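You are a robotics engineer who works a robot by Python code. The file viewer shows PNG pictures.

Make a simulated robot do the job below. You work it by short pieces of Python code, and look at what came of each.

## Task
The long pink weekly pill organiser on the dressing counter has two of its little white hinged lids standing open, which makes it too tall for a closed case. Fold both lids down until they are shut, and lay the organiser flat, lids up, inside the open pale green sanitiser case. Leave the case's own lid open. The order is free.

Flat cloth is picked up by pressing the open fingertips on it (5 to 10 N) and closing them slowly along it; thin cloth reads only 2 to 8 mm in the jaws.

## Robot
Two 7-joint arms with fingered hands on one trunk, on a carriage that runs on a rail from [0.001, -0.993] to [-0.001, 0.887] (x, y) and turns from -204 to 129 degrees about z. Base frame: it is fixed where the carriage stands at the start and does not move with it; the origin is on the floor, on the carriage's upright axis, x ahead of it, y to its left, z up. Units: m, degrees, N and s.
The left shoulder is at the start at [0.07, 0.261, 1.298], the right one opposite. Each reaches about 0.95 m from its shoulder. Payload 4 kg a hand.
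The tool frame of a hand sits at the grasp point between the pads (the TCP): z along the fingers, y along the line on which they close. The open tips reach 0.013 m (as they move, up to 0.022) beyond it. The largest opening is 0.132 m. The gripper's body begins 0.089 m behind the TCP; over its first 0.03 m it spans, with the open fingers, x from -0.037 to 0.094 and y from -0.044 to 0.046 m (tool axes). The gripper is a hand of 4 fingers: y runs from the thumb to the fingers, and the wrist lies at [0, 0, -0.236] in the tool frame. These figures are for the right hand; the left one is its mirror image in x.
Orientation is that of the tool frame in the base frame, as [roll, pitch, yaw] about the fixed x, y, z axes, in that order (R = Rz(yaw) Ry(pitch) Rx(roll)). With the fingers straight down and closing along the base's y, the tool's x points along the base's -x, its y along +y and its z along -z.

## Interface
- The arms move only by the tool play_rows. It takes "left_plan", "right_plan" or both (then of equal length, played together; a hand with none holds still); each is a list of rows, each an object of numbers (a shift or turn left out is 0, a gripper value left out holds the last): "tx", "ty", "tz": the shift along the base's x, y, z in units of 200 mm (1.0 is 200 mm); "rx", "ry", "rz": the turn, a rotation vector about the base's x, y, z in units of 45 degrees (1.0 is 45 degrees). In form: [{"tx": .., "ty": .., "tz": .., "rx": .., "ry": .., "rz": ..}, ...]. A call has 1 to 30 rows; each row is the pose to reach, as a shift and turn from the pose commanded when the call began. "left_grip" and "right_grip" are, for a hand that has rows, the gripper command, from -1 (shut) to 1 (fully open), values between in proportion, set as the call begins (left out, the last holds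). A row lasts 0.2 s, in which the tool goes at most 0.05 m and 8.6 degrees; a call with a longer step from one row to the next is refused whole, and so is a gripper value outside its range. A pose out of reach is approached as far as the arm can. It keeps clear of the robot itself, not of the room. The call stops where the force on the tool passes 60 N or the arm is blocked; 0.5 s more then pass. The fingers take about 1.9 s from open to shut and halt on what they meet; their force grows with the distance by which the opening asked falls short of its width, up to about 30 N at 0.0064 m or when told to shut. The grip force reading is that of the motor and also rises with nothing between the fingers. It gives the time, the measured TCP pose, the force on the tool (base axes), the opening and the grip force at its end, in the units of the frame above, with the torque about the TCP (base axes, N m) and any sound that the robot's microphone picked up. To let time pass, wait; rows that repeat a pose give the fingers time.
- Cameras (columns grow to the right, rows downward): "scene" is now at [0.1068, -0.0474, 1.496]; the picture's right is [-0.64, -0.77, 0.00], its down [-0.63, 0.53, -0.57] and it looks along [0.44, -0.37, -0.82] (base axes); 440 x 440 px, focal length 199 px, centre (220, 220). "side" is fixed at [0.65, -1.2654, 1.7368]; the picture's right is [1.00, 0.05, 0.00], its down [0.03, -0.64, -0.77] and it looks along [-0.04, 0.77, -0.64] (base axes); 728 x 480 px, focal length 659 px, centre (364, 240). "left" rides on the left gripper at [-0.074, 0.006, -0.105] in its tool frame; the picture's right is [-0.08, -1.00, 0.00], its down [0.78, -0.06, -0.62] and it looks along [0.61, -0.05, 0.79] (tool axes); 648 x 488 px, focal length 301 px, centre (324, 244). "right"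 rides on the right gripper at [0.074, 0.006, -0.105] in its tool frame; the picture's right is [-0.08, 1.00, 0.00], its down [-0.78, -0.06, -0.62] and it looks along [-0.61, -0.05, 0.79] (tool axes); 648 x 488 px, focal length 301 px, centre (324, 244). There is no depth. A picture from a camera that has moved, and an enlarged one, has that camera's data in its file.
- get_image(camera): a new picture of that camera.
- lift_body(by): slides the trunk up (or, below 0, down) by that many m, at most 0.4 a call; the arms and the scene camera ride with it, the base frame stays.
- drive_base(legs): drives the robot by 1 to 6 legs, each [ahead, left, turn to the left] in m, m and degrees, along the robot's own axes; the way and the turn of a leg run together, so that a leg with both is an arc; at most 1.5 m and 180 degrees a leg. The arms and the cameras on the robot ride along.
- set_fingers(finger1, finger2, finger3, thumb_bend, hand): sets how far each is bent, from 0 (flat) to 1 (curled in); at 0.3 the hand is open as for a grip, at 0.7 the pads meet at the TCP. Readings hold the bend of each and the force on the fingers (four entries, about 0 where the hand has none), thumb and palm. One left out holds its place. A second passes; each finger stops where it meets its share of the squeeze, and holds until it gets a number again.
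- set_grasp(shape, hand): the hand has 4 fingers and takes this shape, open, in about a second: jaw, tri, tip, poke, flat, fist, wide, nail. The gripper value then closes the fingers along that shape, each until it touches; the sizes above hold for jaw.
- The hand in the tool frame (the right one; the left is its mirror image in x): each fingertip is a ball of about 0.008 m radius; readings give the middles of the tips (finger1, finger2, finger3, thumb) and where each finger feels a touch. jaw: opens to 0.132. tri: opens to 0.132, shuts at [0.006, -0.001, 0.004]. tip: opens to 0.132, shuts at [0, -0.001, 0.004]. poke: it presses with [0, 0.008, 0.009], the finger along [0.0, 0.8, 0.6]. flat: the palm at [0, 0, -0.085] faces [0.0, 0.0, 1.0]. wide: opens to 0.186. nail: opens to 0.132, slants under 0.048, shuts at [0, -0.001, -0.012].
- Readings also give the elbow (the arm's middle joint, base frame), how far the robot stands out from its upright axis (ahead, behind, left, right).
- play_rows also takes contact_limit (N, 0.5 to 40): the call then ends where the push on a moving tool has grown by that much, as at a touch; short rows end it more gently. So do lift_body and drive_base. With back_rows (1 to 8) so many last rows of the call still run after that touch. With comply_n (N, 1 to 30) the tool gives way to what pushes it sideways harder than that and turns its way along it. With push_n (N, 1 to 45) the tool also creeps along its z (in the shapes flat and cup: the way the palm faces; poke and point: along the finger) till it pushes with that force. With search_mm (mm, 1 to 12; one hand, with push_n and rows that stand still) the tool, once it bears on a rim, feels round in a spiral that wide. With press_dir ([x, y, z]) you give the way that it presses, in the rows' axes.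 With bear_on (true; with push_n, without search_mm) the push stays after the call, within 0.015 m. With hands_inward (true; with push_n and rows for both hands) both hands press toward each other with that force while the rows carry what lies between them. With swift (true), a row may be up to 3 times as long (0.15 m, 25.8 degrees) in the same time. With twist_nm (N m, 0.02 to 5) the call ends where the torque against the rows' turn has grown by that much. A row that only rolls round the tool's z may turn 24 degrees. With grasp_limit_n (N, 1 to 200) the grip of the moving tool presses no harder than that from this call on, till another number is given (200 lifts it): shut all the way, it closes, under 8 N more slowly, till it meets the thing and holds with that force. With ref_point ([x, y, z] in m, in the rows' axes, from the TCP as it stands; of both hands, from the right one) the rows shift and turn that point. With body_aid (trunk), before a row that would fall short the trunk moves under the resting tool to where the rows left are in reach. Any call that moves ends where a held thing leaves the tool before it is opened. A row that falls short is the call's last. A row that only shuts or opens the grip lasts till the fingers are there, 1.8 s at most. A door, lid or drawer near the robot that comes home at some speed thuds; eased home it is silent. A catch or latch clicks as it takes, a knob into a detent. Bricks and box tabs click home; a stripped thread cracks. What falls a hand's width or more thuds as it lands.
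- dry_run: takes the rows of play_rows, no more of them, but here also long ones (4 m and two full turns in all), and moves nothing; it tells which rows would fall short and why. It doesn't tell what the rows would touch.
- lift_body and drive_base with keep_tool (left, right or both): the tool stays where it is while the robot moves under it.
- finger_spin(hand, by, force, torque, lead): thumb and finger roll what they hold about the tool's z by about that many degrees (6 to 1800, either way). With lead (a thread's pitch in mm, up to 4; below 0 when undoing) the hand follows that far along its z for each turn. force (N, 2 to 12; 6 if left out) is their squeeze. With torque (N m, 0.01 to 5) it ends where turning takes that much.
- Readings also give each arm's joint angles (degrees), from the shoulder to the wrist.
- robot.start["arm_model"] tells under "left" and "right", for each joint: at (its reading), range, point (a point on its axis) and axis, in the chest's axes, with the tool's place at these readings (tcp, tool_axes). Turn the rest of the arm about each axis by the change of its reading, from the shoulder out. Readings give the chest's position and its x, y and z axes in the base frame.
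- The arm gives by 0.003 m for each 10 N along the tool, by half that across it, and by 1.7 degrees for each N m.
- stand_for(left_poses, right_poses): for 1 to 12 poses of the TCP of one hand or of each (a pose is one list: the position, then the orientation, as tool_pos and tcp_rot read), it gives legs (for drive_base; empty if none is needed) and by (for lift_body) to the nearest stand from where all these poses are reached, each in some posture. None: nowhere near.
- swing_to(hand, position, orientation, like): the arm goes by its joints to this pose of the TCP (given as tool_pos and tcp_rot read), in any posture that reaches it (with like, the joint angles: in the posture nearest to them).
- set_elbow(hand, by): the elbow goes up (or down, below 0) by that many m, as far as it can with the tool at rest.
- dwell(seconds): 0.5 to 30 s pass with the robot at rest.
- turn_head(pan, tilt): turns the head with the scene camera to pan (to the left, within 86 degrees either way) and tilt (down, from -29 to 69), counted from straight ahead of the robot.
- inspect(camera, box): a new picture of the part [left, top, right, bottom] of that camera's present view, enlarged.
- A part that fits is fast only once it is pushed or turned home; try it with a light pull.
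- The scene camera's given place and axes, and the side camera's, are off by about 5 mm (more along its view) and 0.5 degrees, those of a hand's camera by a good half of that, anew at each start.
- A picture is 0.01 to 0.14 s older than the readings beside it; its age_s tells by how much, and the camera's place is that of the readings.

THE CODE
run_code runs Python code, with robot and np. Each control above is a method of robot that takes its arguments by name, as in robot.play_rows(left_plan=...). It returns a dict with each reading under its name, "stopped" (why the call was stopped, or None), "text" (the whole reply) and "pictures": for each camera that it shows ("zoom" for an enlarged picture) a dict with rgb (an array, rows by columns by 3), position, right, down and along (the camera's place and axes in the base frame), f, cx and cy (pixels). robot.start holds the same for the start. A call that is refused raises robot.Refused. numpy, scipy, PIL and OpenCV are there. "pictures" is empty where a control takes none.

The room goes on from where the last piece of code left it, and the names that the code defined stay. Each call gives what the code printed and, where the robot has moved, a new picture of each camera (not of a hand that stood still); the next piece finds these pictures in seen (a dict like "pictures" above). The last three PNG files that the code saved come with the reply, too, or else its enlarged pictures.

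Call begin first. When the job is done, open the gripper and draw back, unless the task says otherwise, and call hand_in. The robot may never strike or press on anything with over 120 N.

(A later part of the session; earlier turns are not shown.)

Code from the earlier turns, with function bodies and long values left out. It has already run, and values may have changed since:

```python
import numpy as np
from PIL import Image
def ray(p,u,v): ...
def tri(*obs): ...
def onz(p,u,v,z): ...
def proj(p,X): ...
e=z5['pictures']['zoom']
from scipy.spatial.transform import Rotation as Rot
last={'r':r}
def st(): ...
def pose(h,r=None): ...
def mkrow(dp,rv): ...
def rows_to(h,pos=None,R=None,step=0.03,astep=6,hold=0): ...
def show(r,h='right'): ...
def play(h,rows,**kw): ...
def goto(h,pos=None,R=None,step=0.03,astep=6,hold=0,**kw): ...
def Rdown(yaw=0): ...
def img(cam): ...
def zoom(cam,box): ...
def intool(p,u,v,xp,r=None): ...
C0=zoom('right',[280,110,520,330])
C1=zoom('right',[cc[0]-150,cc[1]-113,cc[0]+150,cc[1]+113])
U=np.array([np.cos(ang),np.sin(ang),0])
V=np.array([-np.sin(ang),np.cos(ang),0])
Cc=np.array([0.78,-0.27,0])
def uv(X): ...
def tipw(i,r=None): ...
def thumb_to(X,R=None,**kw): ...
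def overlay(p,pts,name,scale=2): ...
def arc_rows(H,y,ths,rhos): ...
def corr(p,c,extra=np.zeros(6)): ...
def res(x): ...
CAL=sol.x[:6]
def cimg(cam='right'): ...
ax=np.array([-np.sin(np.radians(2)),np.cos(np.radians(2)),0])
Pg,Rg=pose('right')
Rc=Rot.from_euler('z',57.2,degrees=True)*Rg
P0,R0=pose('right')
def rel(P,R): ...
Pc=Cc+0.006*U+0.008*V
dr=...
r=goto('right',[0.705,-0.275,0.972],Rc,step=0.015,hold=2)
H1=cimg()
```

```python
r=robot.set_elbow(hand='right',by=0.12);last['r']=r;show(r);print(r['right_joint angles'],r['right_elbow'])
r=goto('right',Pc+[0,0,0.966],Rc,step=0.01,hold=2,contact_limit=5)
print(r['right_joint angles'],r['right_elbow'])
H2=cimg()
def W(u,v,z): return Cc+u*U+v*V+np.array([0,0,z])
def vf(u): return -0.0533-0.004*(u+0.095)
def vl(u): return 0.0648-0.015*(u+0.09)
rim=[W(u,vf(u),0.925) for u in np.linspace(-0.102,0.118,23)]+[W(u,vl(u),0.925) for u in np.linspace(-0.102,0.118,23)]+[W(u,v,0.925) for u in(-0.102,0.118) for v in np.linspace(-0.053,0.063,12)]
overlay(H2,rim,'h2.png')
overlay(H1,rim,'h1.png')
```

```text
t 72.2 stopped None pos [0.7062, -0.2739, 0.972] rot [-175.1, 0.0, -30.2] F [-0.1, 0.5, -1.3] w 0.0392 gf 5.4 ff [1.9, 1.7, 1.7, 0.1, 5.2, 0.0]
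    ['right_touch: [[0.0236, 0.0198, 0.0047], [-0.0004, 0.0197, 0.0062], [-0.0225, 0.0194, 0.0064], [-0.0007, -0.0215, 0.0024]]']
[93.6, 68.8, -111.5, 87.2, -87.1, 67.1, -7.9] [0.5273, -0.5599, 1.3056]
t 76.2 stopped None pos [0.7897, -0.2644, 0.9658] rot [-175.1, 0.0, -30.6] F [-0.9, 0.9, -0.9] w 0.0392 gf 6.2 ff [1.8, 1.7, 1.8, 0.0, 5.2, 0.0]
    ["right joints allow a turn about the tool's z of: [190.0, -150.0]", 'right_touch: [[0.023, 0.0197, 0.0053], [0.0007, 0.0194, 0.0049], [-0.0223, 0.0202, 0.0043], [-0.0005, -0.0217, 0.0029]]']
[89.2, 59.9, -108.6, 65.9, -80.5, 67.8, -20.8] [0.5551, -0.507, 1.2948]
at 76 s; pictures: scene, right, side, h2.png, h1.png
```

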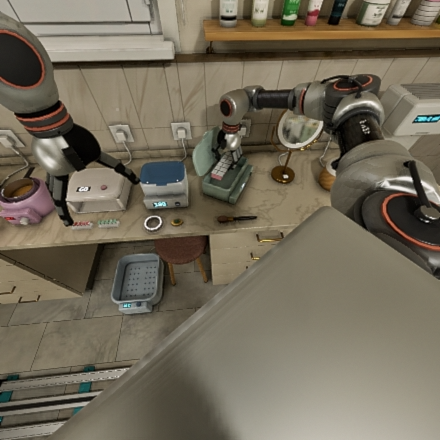

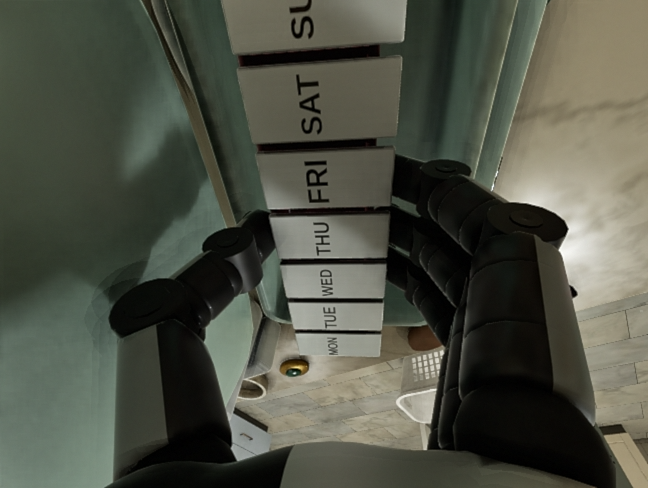

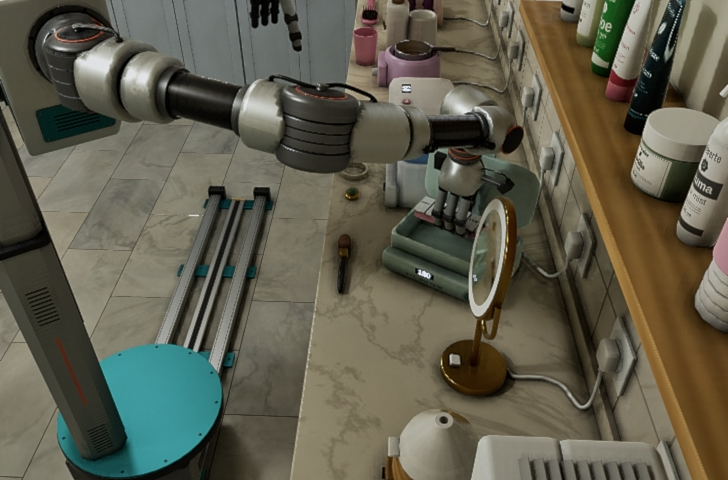

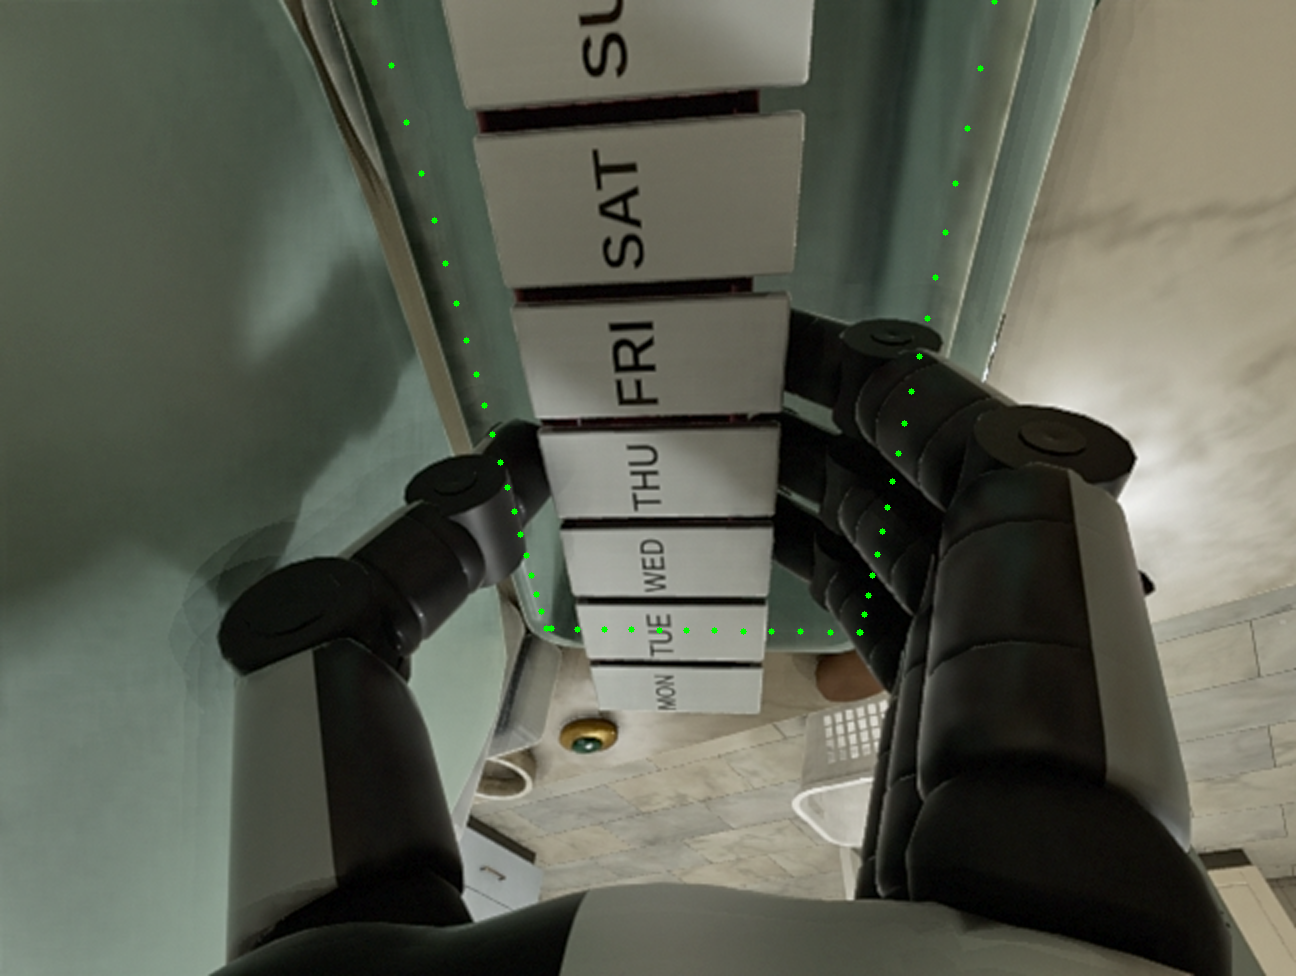

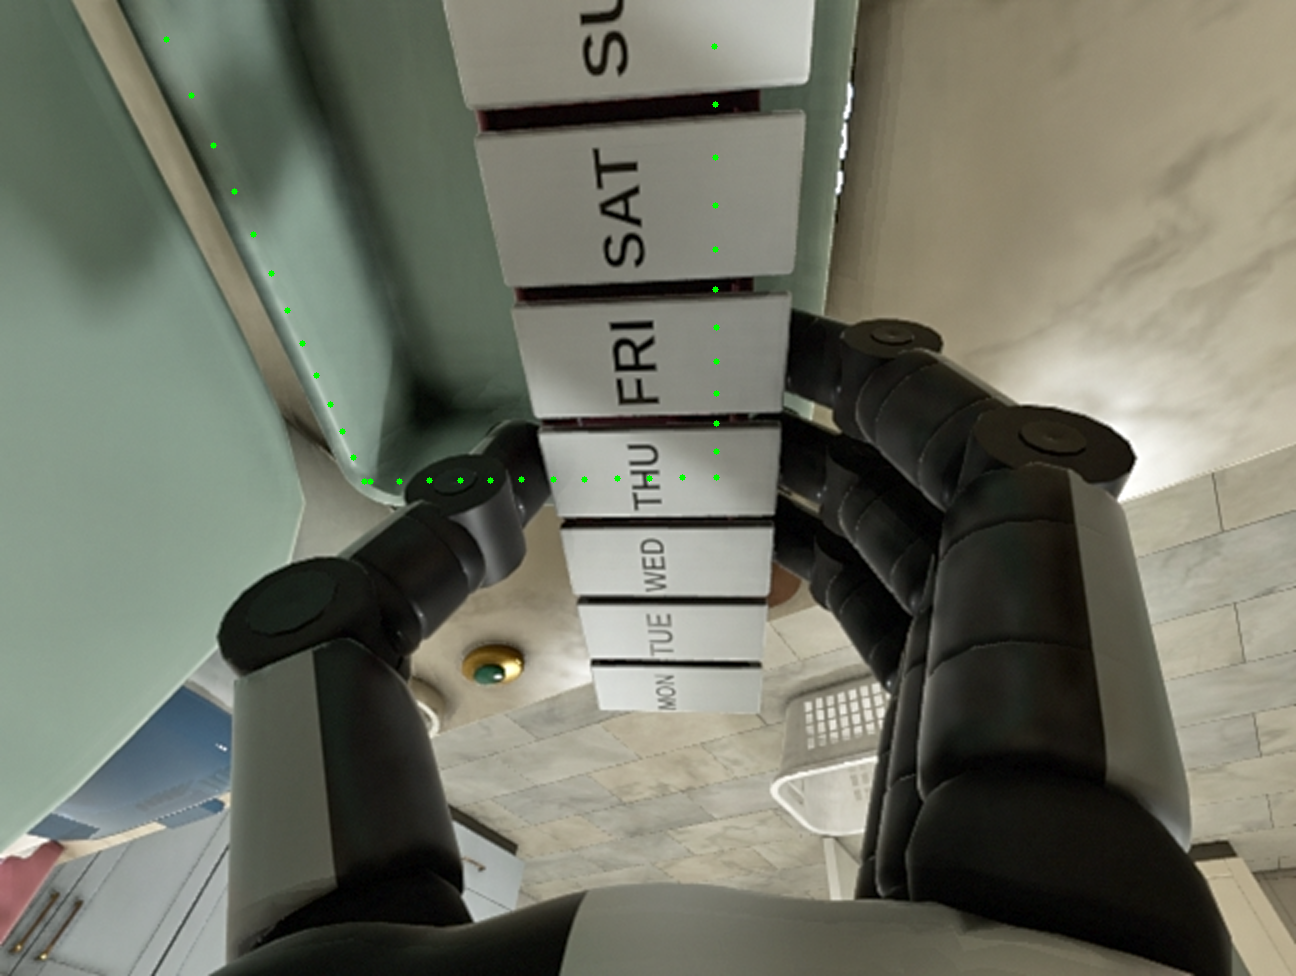

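```python
print(uv(np.array(r['right_tool_pos'])))
rows=[mkrow(np.array([0,0,-0.004*(i+1)])-0.001*V*min(1,(i+1)/3),[0,0,0]) for i in range(12)]
r=play('right',rows+[rows[-1]],contact_limit=3)
print(uv(np.array(r['right_tool_pos'])),r['right_elbow'])
H3=cimg();overlay(H3,rim,'h3.png')
q1=zoom('side',[370,150,550,310])
q2=zoom('scene',[185,125,275,215])
```

```text
[0.0056 0.0097]
t 79.0 stopped None pos [0.7886, -0.266, 0.9191] rot [-175.1, 0.0, -30.6] F [0.2, -0.6, -1.7] w 0.0392 gf 5.7 ff [1.7, 1.7, 1.7, 0.0, 5.1, 0.1]
    ["right joints allow a turn about the tool's z of: [190.0, -150.0]", 'right_touch: [[0.0233, 0.0201, 0.005], [-0.0007, 0.0195, 0.0052], [-0.0236, 0.0197, 0.0055], [-0.0001, -0.0211, 0.0034]]']
[0.0054 0.0078] [0.5566, -0.5007, 1.2742]
at 79 s; pictures: scene, right, side, h3.png
```

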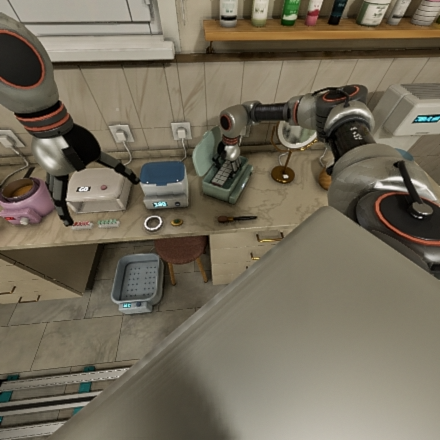

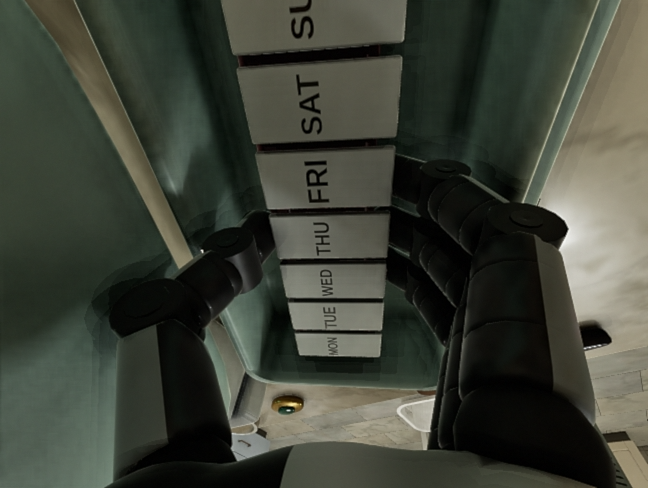

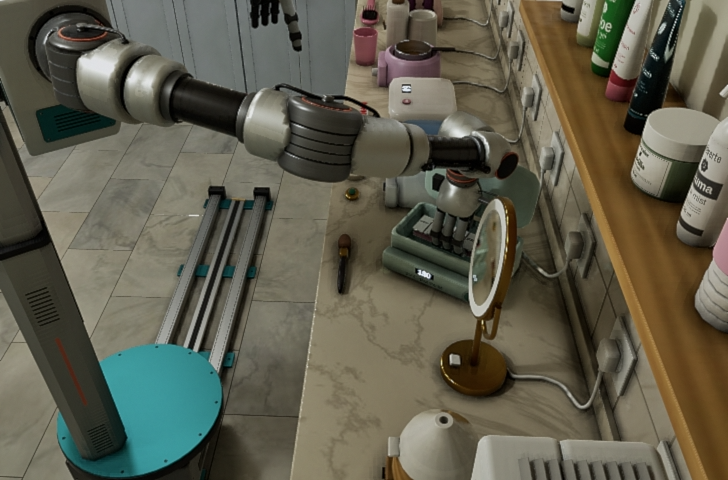

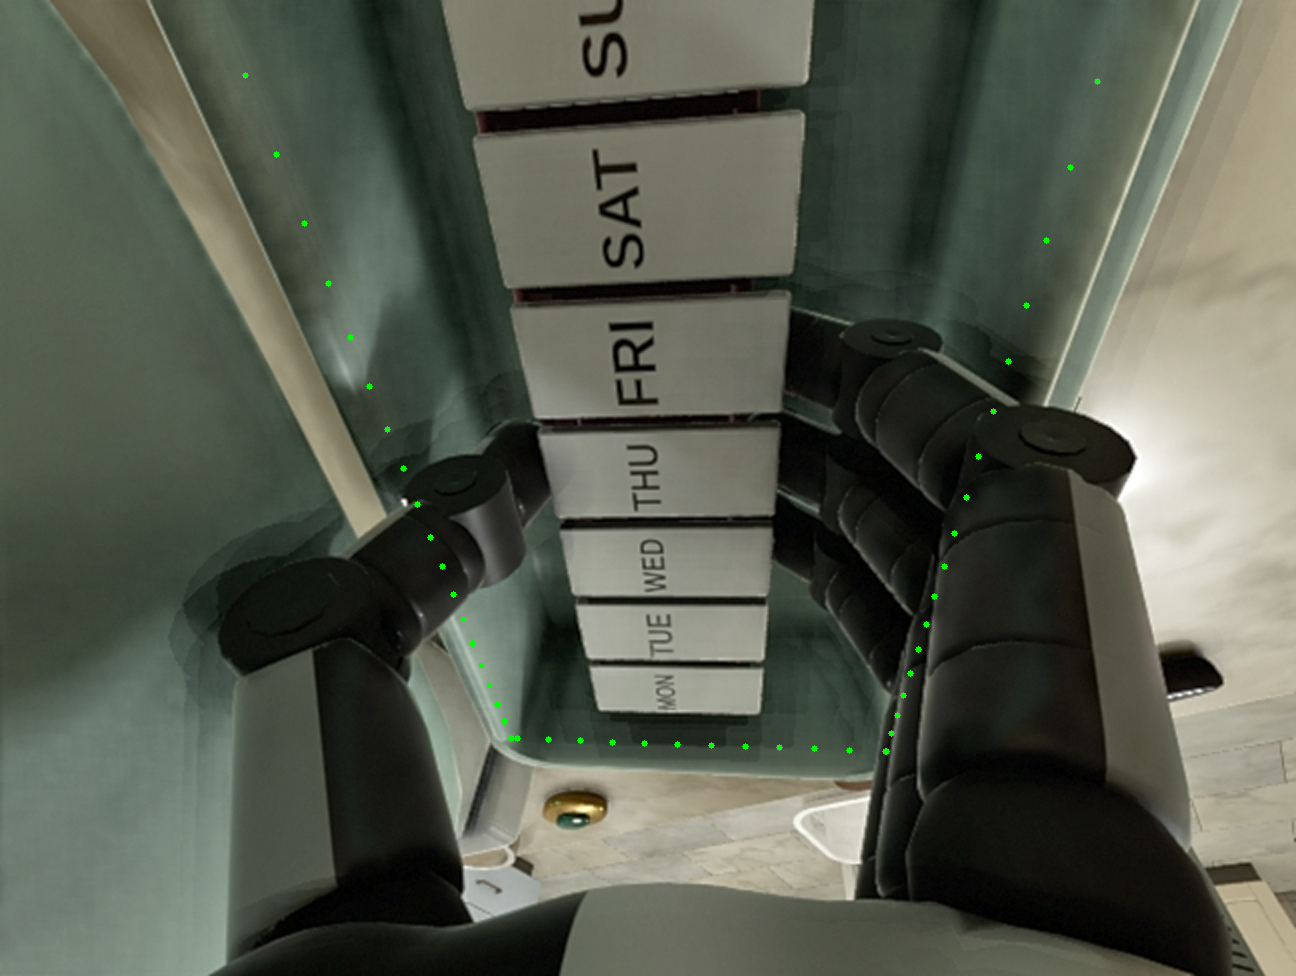

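```python
rows=[mkrow(np.array([0,0,-0.0012*(i+1)])+0.0005*V*min(1,(i+1)/3),[0,0,0]) for i in range(30)]
r=play('right',rows,contact_limit=2.5)
print(uv(np.array(r['right_tool_pos'])),r['right_elbow'],r['right_torque'])
r=robot.dwell(seconds=1);last['r']=r;show(r)
q1=zoom('side',[370,150,550,310])
q2=zoom('scene',[185,125,275,215])
```

```text
t 82.7 stopped stopped in row 16 (right hand): the force on the tool changed by as much as was asked; the commanded pose now lies on the row's line, as far along as the tool got pos [0.7891, -0.2665, 0.8995] rot [-175.0, -0.1, -30.7] F [-0.6, -0.6, -0.6] w 0.0391 gf 5.9 ff [2.0, 1.8, 2.0, 0.1, 6.9, 0.0]
    ["right joints allow a turn about the tool's z of: [190.0, -150.0]", "stopped in row 16 (right hand): the force on the tool changed by as much as was asked; the commanded pose now lies on the row's line, as far along as the tool got", 'right_touch: [[0.0233, 0.02, 0.0047], [0.0007, 0.0195, 0.0058], [-0.0222, 0.02, 0.0053], [-0.0005, -0.0225, 0.0029]]']
[0.0061 0.0076] [0.5552, -0.494, 1.2659] [0.05, 0.0, 0.0]
t 83.7 stopped None pos [0.7891, -0.2665, 0.8995] rot [-175.0, -0.1, -30.7] F [0.1, -0.8, 0.7] w 0.0391 gf 6.1 ff [1.9, 1.9, 1.8, 0.0, 6.9, 0.0]
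    ['right_touch: [[0.0236, 0.0201, 0.005], [0.0006, 0.0194, 0.0057], [-0.0233, 0.0201, 0.0041], [-0.001, -0.0218, 0.0026]]']
at 84 s; pictures: scene, right, side, 113_zoom.png, 114_zoom.png
```

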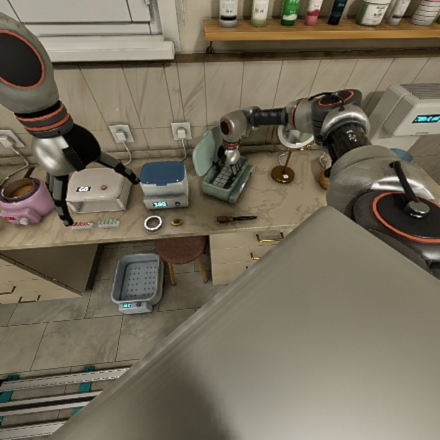

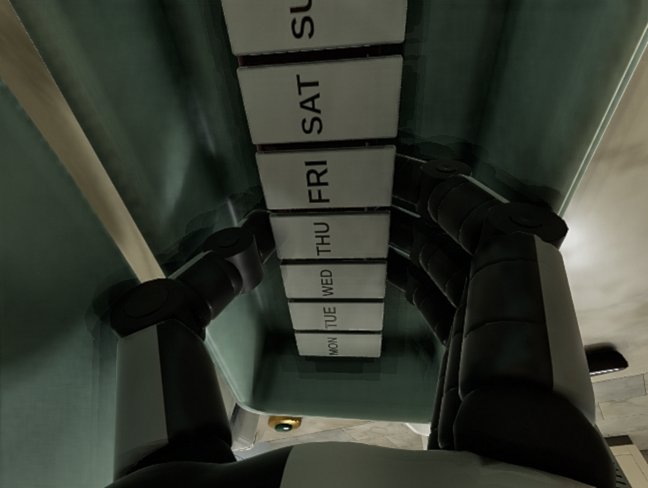

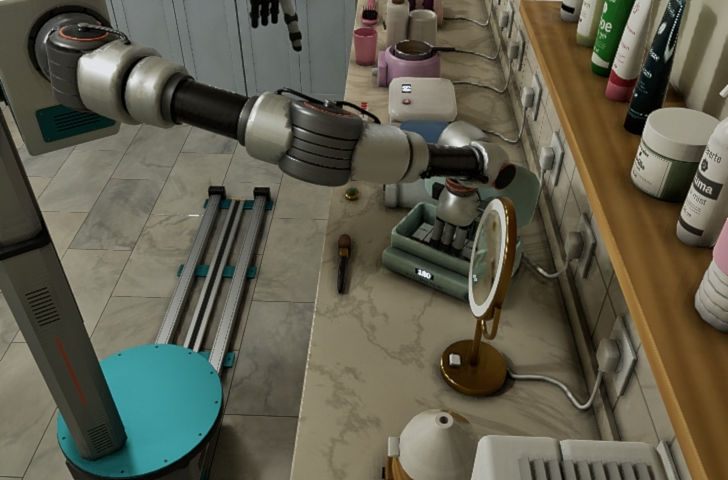

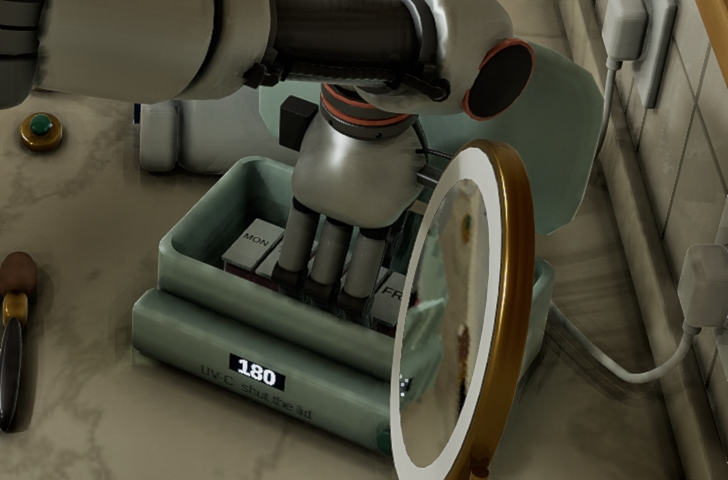

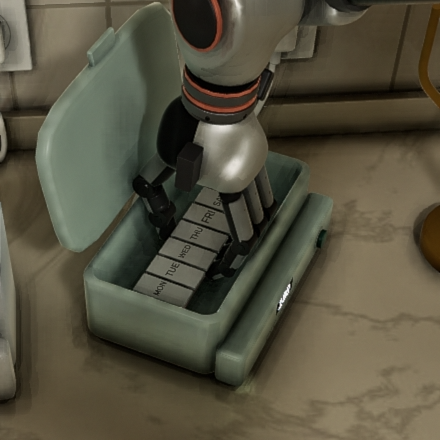

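```python
r=play('right',[mkrow(-0.003*V*(i+1)/3+np.array([0,0,0.0005]),[0,0,0]) for i in range(3)]+[mkrow(-0.003*V+np.array([0,0,0.0005]),[0,0,0])]*3)
print(uv(np.array(r['right_tool_pos'])))
rows=[mkrow(np.array([0,0,-0.0008*(i+1)]),[0,0,0]) for i in range(25)]
r=play('right',rows,contact_limit=2.5)
print(uv(np.array(r['right_tool_pos'])),r['right_elbow'],r['right_torque'])
r=robot.dwell(seconds=1);last['r']=r;show(r);print(r['right_torque'])
q1=zoom('side',[370,150,550,310])
q2=zoom('scene',[185,125,275,215])
```

```text
t 85.0 stopped None pos [0.7876, -0.2682, 0.9006] rot [-175.1, -0.1, -30.7] F [0.6, 1.0, 0.5] w 0.0391 gf 6.2 ff [3.2, 2.2, 1.7, 0.1, 5.9, 0.0]
    ["right joints allow a turn about the tool's z of: [190.0, -150.0]", 'right_touch: [[0.0231, 0.0196, 0.0053], [-0.0006, 0.0206, 0.0049], [-0.0225, 0.0189, 0.0043], [0.0008, -0.022, 0.0027]]']
[0.0057 0.0054]
t 86.9 stopped stopped in row 7 (right hand): the force on the tool changed by as much as was asked; the commanded pose now lies on the row's line, as far along as the tool got pos [0.7878, -0.2684, 0.8989] rot [-175.3, -0.1, -30.5] F [0.6, 1.7, 0.8] w 0.0391 gf 5.6 ff [3.6, 3.0, 2.1, 0.0, 6.2, 0.0]
    ["right joints allow a turn about the tool's z of: [190.0, -150.0]", "stopped in row 7 (right hand): the force on the tool changed by as much as was asked; the commanded pose now lies on the row's line, as far along as the tool got", 'right_touch: [[0.0233, 0.0198, 0.0051], [-0.0001, 0.0202, 0.0054], [-0.023, 0.02, 0.0051], [0.0001, -0.0218, 0.0027]]']
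[0.006  0.0053] [0.5558, -0.4929, 1.2636] [-0.16, 0.06, -0.04]
t 87.9 stopped None pos [0.7878, -0.2684, 0.8989] rot [-175.4, -0.1, -30.5] F [0.9, 2.1, 1.4] w 0.0391 gf 5.8 ff [3.7, 3.0, 2.1, 0.0, 6.3, 0.0]
    ['right_touch: [[0.0232, 0.0202, 0.0046], [-0.0001, 0.0206, 0.0053], [-0.0244, 0.0205, 0.0049], [-0.0005, -0.0215, 0.0038]]']
[-0.12, 0.06, 0.01]
at 88 s; pictures: scene, side, 119_zoom.png, 120_zoom.png
```

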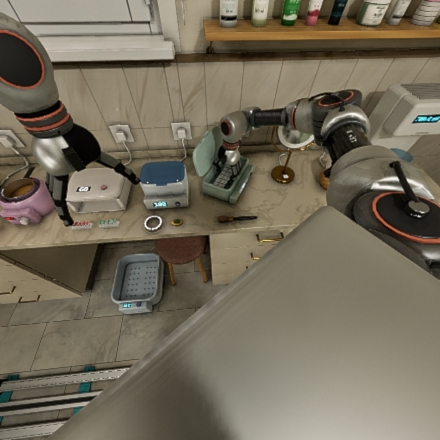

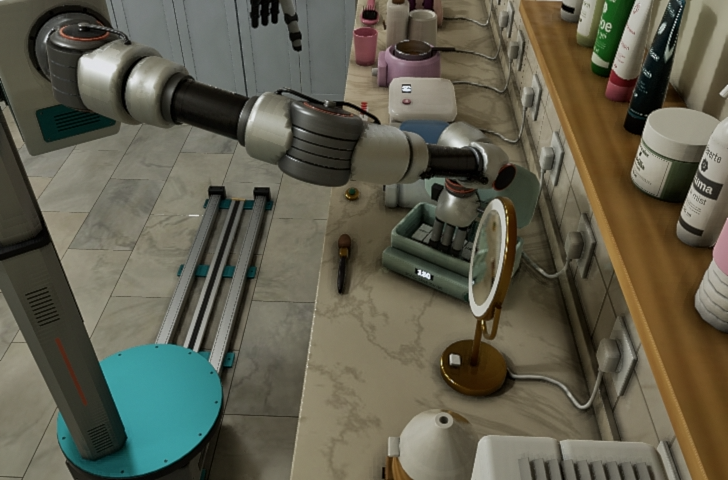

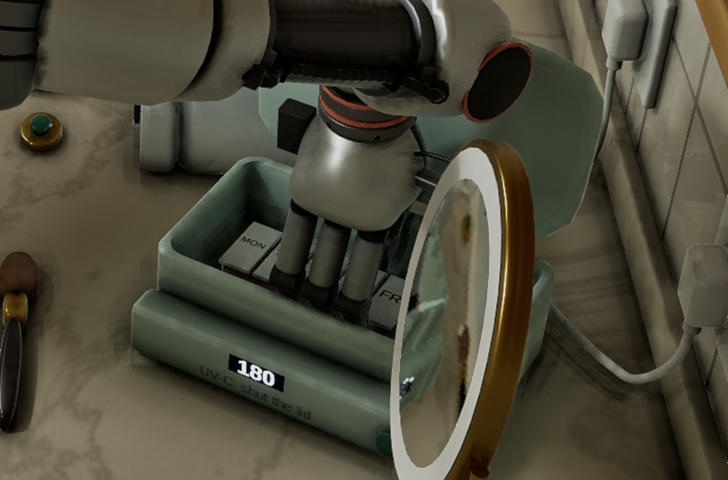

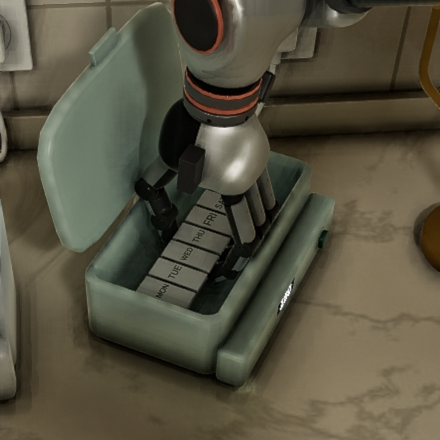

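```python
r=play('right',[mkrow(0.0014*V+np.array([0,0,0.0012]),[0,0,0])]*5)
print(uv(np.array(r['right_tool_pos'])),r['right_torque'])
H4=cimg()
def plane(p,a_,b_):
    o,d1=ray(p,*a_);o,d2=ray(p,*b_);n=np.cross(d1,d2);return o,n/np.linalg.norm(n)
C0c,C1c=corr(C0,CAL),corr(C1,CAL)
pl=[plane(C0c,(440,210),(273,382)),plane(C1c,(424,110),(406,325)),plane(H1,(145,10),(205,190))]
for u in(-0.05,0,0.05):
    A=np.array([[n@V,n[2]] for o,n in pl]);b_=np.array([n@(o-Cc-u*U) for o,n in pl])
    x=np.linalg.lstsq(A,b_,rcond=None)[0];print(u,x,A@x-b_)
# far floor edge
pl=[plane(C0c,(180,347),(255,384)),plane(C1c,(275,338),(395,333)),plane(e,(255,365),(295,383))]
for v in(0,0.03):
    A=np.array([[n@U,n[2]] for o,n in pl]);b_=np.array([n@(o-Cc-v*V) for o,n in pl])
    x=np.linalg.lstsq(A,b_,rcond=None)[0];print(v,x,A@x-b_)
zb=zoom('right',[230,290,450,440])
im=np.clip((zb['rgb']/255.)**0.6*330,0,255).astype(np.uint8);Image.fromarray(im).save('zb.png')
im=np.clip((H1['rgb']/255.)**0.6*300,0,255).astype(np.uint8);Image.fromarray(im).save('H1.png')
im=np.clip((H4['rgb']/255.)**0.6*330,0,255).astype(np.uint8);Image.fromarray(im).save('H4.png')
```

```text
t 88.9 stopped None pos [0.7875, -0.2678, 0.8986] rot [-175.1, 0.2, -30.6] F [0.2, 0.0, -0.2] w 0.0391 gf 5.6 ff [2.0, 2.0, 1.9, 0.0, 6.0, 0.0]
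    ["right joints allow a turn about the tool's z of: [190.0, -150.0]", 'right_touch: [[0.0232, 0.0201, 0.0058], [-0.0002, 0.0201, 0.0045], [-0.0232, 0.0202, 0.0047], [0.0, -0.0216, 0.0024]]']
[0.0054 0.0057] [0.0, 0.0, 0.01]
-0.05 [0.0582 0.8828] [-0.0011 -0.0004 -0.0015]
0 [0.0581 0.8819] [-0.0007 -0.0003 -0.001 ]
0.05 [0.0579 0.881 ] [-0.0003 -0.0001 -0.0004]
0 [0.093  0.8975] [-0.0005 -0.0001  0.0005]
0.03 [0.0989 0.8928] [ 0.  0. -0.]
at 89 s; pictures: scene, side, zb.png, H1.png, H4.png
```

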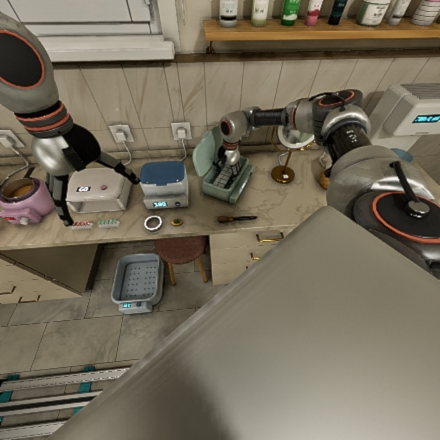

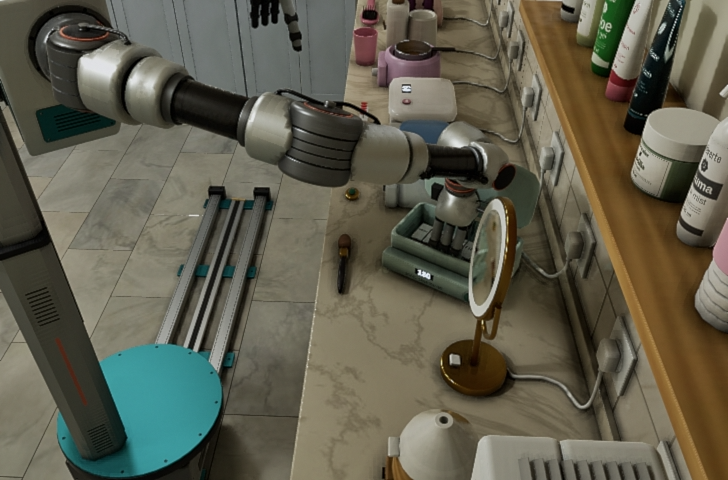

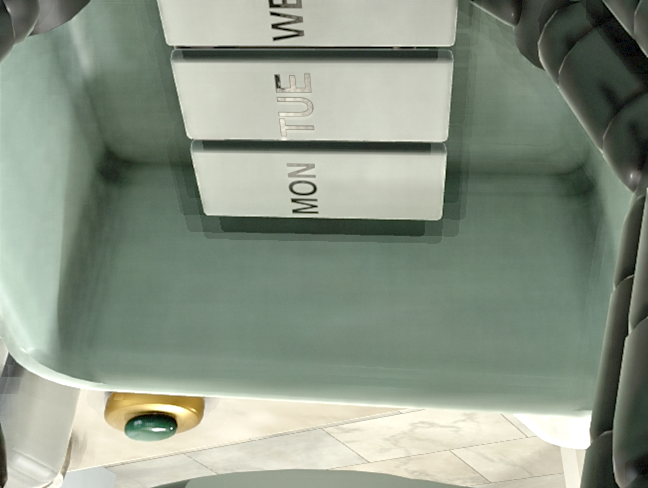

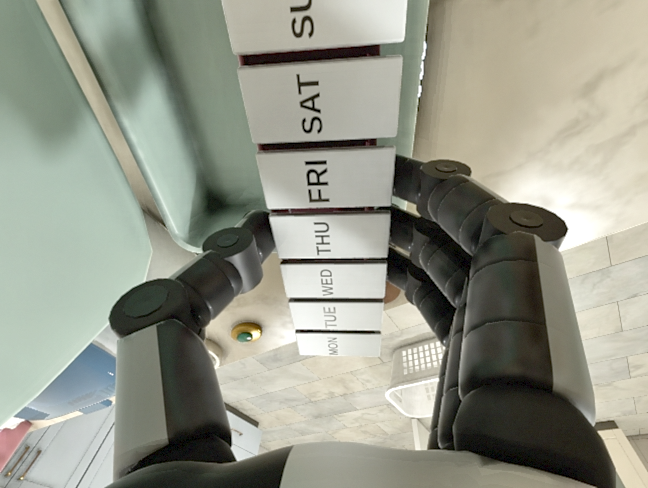

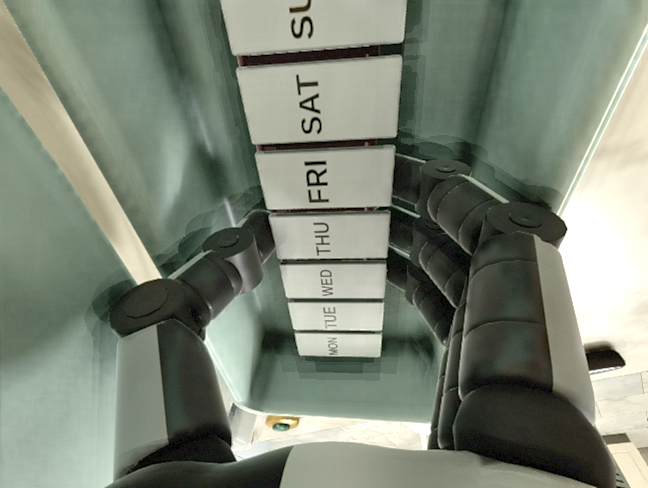

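```python
zbc=corr(zb,CAL)
x,e_=tri((zbc,110,168),(H1,213,205),(C0c,445,205));print(x,uv(x),e_)
for z in(0.87,0.875,0.88,0.885): print(z,uv(onz(zbc,110,166,z)),uv(onz(zbc,580,180,z)))
rows=[mkrow(np.array([0,0,-0.0005*(i+1)])+0.0004*V*min(1,(i+1)/2),[0,0,0]) for i in range(16)]
r=play('right',rows,contact_limit=3)
print(uv(np.array(r['right_tool_pos'])),r['right_torque'])
r=robot.dwell(seconds=1);last['r']=r;show(r);print(r['right_torque'])
H5=cimg()
im=np.clip((H5['rgb']/255.)**0.6*330,0,255).astype(np.uint8);Image.fromarray(im).save('H5.png')
```

```text
[ 0.7292 -0.1799  0.8926] [-0.089   0.0526] [0.003306632598205958, 0.004345492955181175, 0.0031472581462162453]
0.87 [-0.1189  0.067 ] [-0.1208 -0.0545]
0.875 [-0.1114  0.0642] [-0.1133 -0.0527]
0.88 [-0.104   0.0615] [-0.1057 -0.0509]
0.885 [-0.0965  0.0588] [-0.0982 -0.049 ]
t 90.8 stopped stopped in row 7 (right hand): the force on the tool changed by as much as was asked; the commanded pose now lies on the row's line, as far along as the tool got pos [0.7874, -0.2669, 0.8979] rot [-175.0, 0.1, -30.6] F [0.1, 0.1, 0.6] w 0.0391 gf 5.7 ff [2.8, 2.4, 1.9, 0.0, 7.7, 0.0]
    ["right joints allow a turn about the tool's z of: [190.0, -150.0]", "stopped in row 7 (right hand): the force on the tool changed by as much as was asked; the commanded pose now lies on the row's line, as far along as the tool got", 'right_touch: [[0.0228, 0.02, 0.0053], [0.0004, 0.0208, 0.0053], [-0.0227, 0.0202, 0.005], [-0.0008, -0.0219, 0.0032]]']
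[0.0049 0.0064] [-0.01, -0.01, 0.01]
t 91.8 stopped None pos [0.7874, -0.2666, 0.898] rot [-175.0, 0.1, -30.6] F [0.0, -2.1, 0.1] w 0.0392 gf 6.3 ff [2.3, 2.2, 1.9, 0.0, 8.8, 0.0]
    ['right_touch: [[0.0232, 0.0203, 0.0053], [0.0001, 0.0205, 0.0053], [-0.0229, 0.0204, 0.0048], [0.0, -0.0218, 0.004]]']
[0.12, -0.03, -0.02]
at 92 s; pictures: scene, side, H5.png
```

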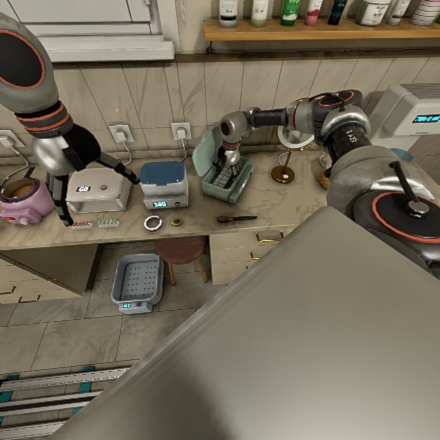

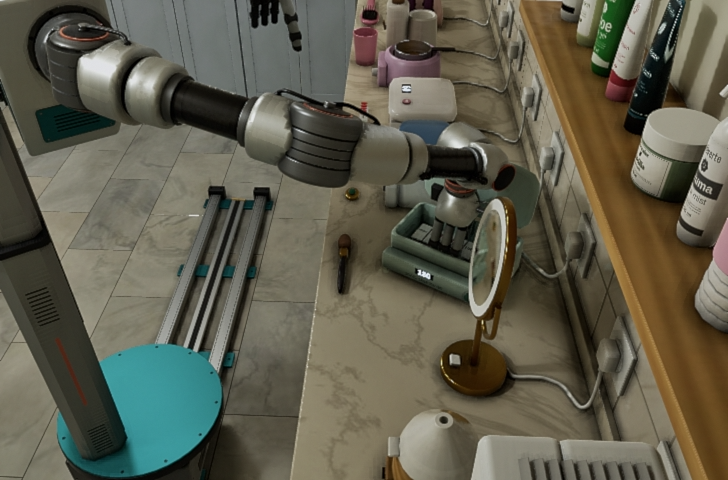

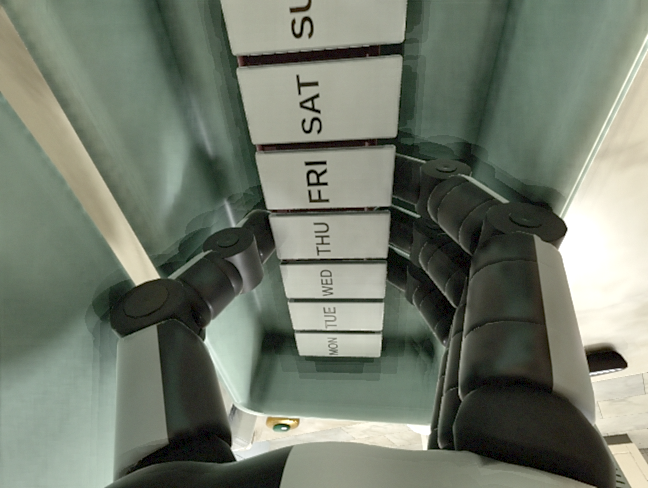

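```python
def gv(w): return w/0.066-1
def bright(p,n): 
    im=np.clip((p['rgb']/255.)**0.6*310,0,255).astype(np.uint8);Image.fromarray(im).save(n)
r=play('right',[mkrow(-0.0006*V+np.array([0,0,0.002]),[0,0,0])]*4)
print(uv(np.array(r['right_tool_pos'])))
r=play('right',[mkrow([0,0,0.001],[0,0,0])]*5,right_grip=gv(0.0445))
print(uv(np.array(r['right_tool_pos'])),r['right_fingertips'])
H6=cimg();bright(H6,'H6.png')
q2=zoom('scene',[195,140,265,210])
```

```text
t 92.6 stopped None pos [0.7868, -0.2673, 0.8987] rot [-175.2, 0.0, -30.7] F [0.3, -0.3, 0.4] w 0.0391 gf 6.1 ff [2.2, 2.1, 2.0, 0.1, 6.5, 0.0]
    ["right joints allow a turn about the tool's z of: [190.0, -150.0]", 'right_touch: [[0.0232, 0.0201, 0.0047], [0.0002, 0.0203, 0.0048], [-0.0229, 0.0199, 0.0044], [0.0002, -0.0224, 0.0027]]']
[0.0045 0.0057]
t 93.7 stopped None pos [0.7875, -0.2672, 0.901] rot [-175.2, 0.0, -30.7] F [-0.1, 0.3, -0.5] w 0.0426 gf 0.0 ff [0.1, 0.1, 0.1, 0.0, 0.5, 0.0]
    ["right joints allow a turn about the tool's z of: [190.0, -150.0]", 'right_touch: [-, -, -, [-0.0005, -0.0552, -0.0239]]']
[0.0051 0.0062] [[0.0229, 0.0295, 0.0056], [0.0006, 0.0293, 0.0056], [-0.0231, 0.0286, 0.0054], [-0.0001, -0.0317, 0.0036]]
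at 94 s; pictures: scene, right, side, H6.png
```

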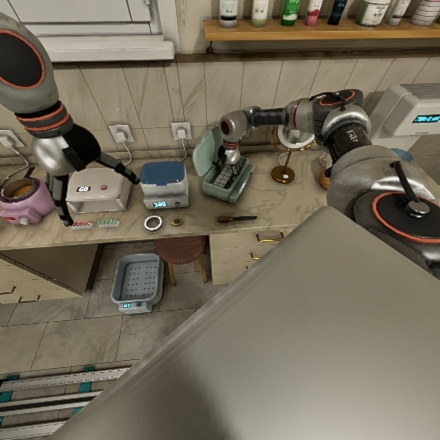

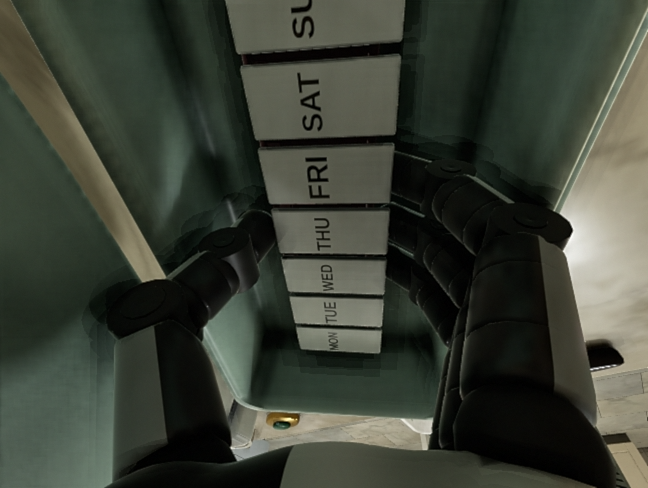

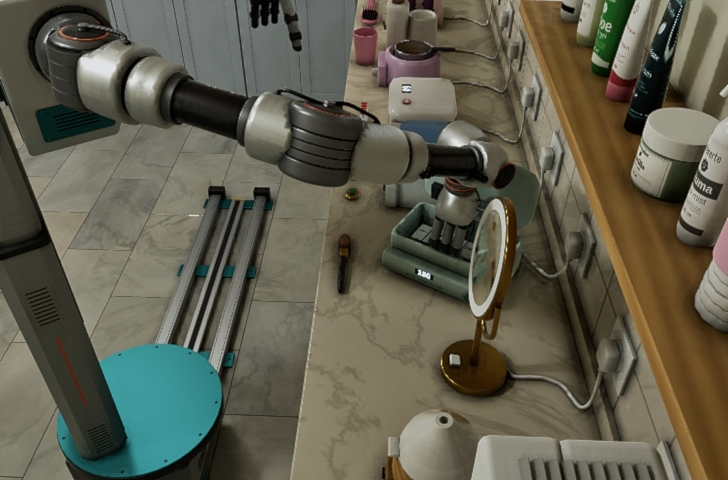

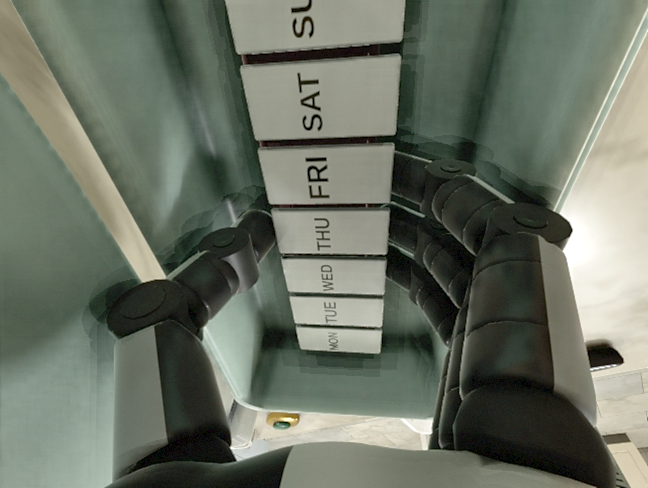

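```python
for w in (0.0485,0.0525,0.0565,0.0605):
    r=play('right',[mkrow(np.array([0,0,0.0028])-0.0002*V,[0,0,0])]*3,right_grip=gv(w))
    print(uv(np.array(r['right_tool_pos'])),r['right_fingertips'][1],r['right_fingertips'][3])
    if max(r['right_finger forces'])>6: break
H7=cimg();bright(H7,'H7.png')
```

```text
t 94.4 stopped None pos [0.787, -0.2663, 0.9052] rot [-175.2, 0.0, -30.7] F [-0.3, -0.1, 0.7] w 0.047 gf 0.0 ff [0.1, 0.1, 0.1, 0.1, 1.1, 0.0]
    ["right joints allow a turn about the tool's z of: [190.0, -150.0]", 'right_touch: [-, -, -, [0.0004, -0.0533, -0.0196]]']
[0.0042 0.0067] [0.0, 0.0309, 0.0052] [-0.0001, -0.0346, 0.0024]
t 95.5 stopped None pos [0.7882, -0.2673, 0.9075] rot [-175.1, 0.2, -30.6] F [-1.0, -1.3, 0.7] w 0.0502 gf 0.1 ff [1.5, 1.3, 0.7, 0.0, 4.4, 0.0]
    ["right joints allow a turn about the tool's z of: [190.0, -150.0]", 'right_touch: [[0.0232, 0.0591, -0.0295], [-0.0005, 0.0589, -0.029], [-0.0234, 0.0584, -0.0276], [0.0004, -0.0544, -0.0189]]']
[0.0058 0.0064] [0.0, 0.0333, 0.0052] [-0.0003, -0.0343, 0.0039]
t 96.6 stopped None pos [0.7879, -0.2673, 0.9082] rot [-175.1, 0.2, -30.5] F [0.9, 1.2, -0.1] w 0.0536 gf 0.0 ff [5.7, 4.9, 3.8, 0.0, 13.3, 0.0]
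    ["right joints allow a turn about the tool's z of: [190.0, -150.0]", 'right_touch: [[0.023, 0.0601, -0.027], [-0.0006, 0.0605, -0.0268], [-0.0224, 0.0604, -0.0262], [-0.0005, -0.0545, -0.0167]]']
[0.0055 0.0063] [-0.0008, 0.0342, 0.0062] [-0.0005, -0.0369, 0.0028]
at 97 s; pictures: scene, right, side, H7.png
```

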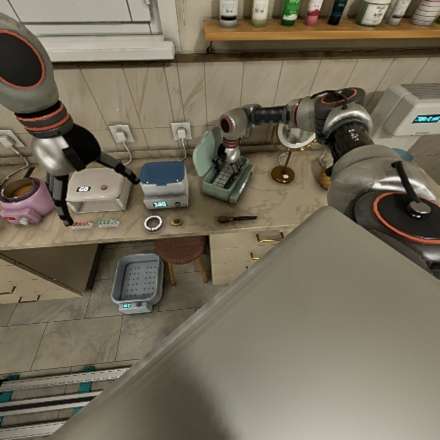

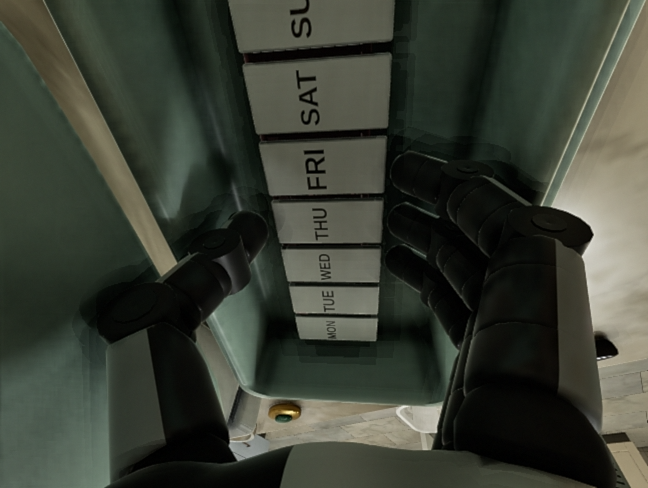

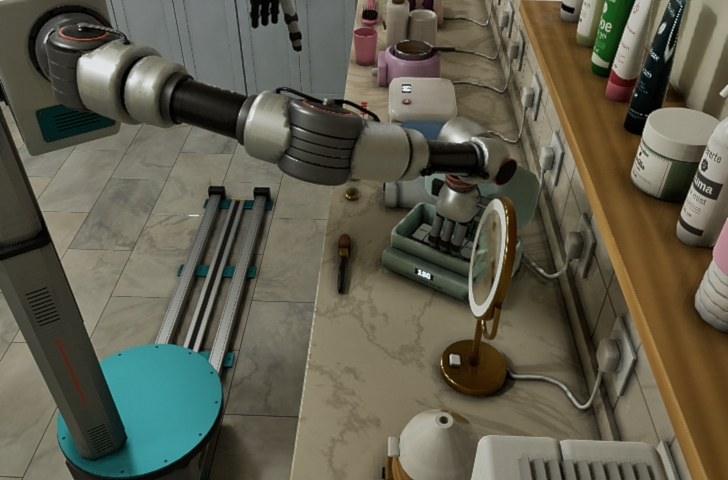

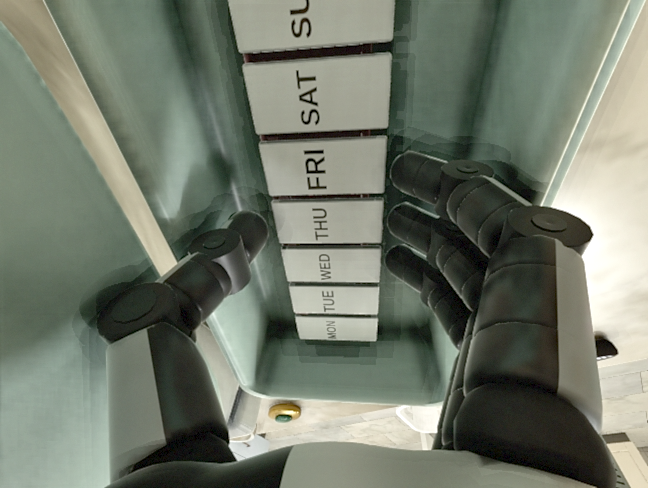

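```python
r=play('right',[mkrow([0,0,0],[0,0,0])]+[mkrow(np.array([0,0,0.001*(i+1)])-0.0001*(i+1)*V,[0,0,0]) for i in range(8)],right_grip=gv(0.0525))
print(uv(np.array(r['right_tool_pos'])),r['right_fingertips'][1],r['right_fingertips'][3])
H8=cimg();bright(H8,'H8.png')
```

```text
t 98.8 stopped None pos [0.7888, -0.2698, 0.9189] rot [-175.2, 0.1, -30.6] F [-0.5, 0.1, -0.1] w 0.052 gf 0.0 ff [0.0, 0.0, 0.0, 0.1, 0.0, 0.1]
    ["right joints allow a turn about the tool's z of: [190.0, -150.0]"]
[0.0075 0.0046] [-0.0008, 0.0342, 0.0062] [0.0004, -0.0361, 0.0048]
at 99 s; pictures: scene, right, side, H8.png
```

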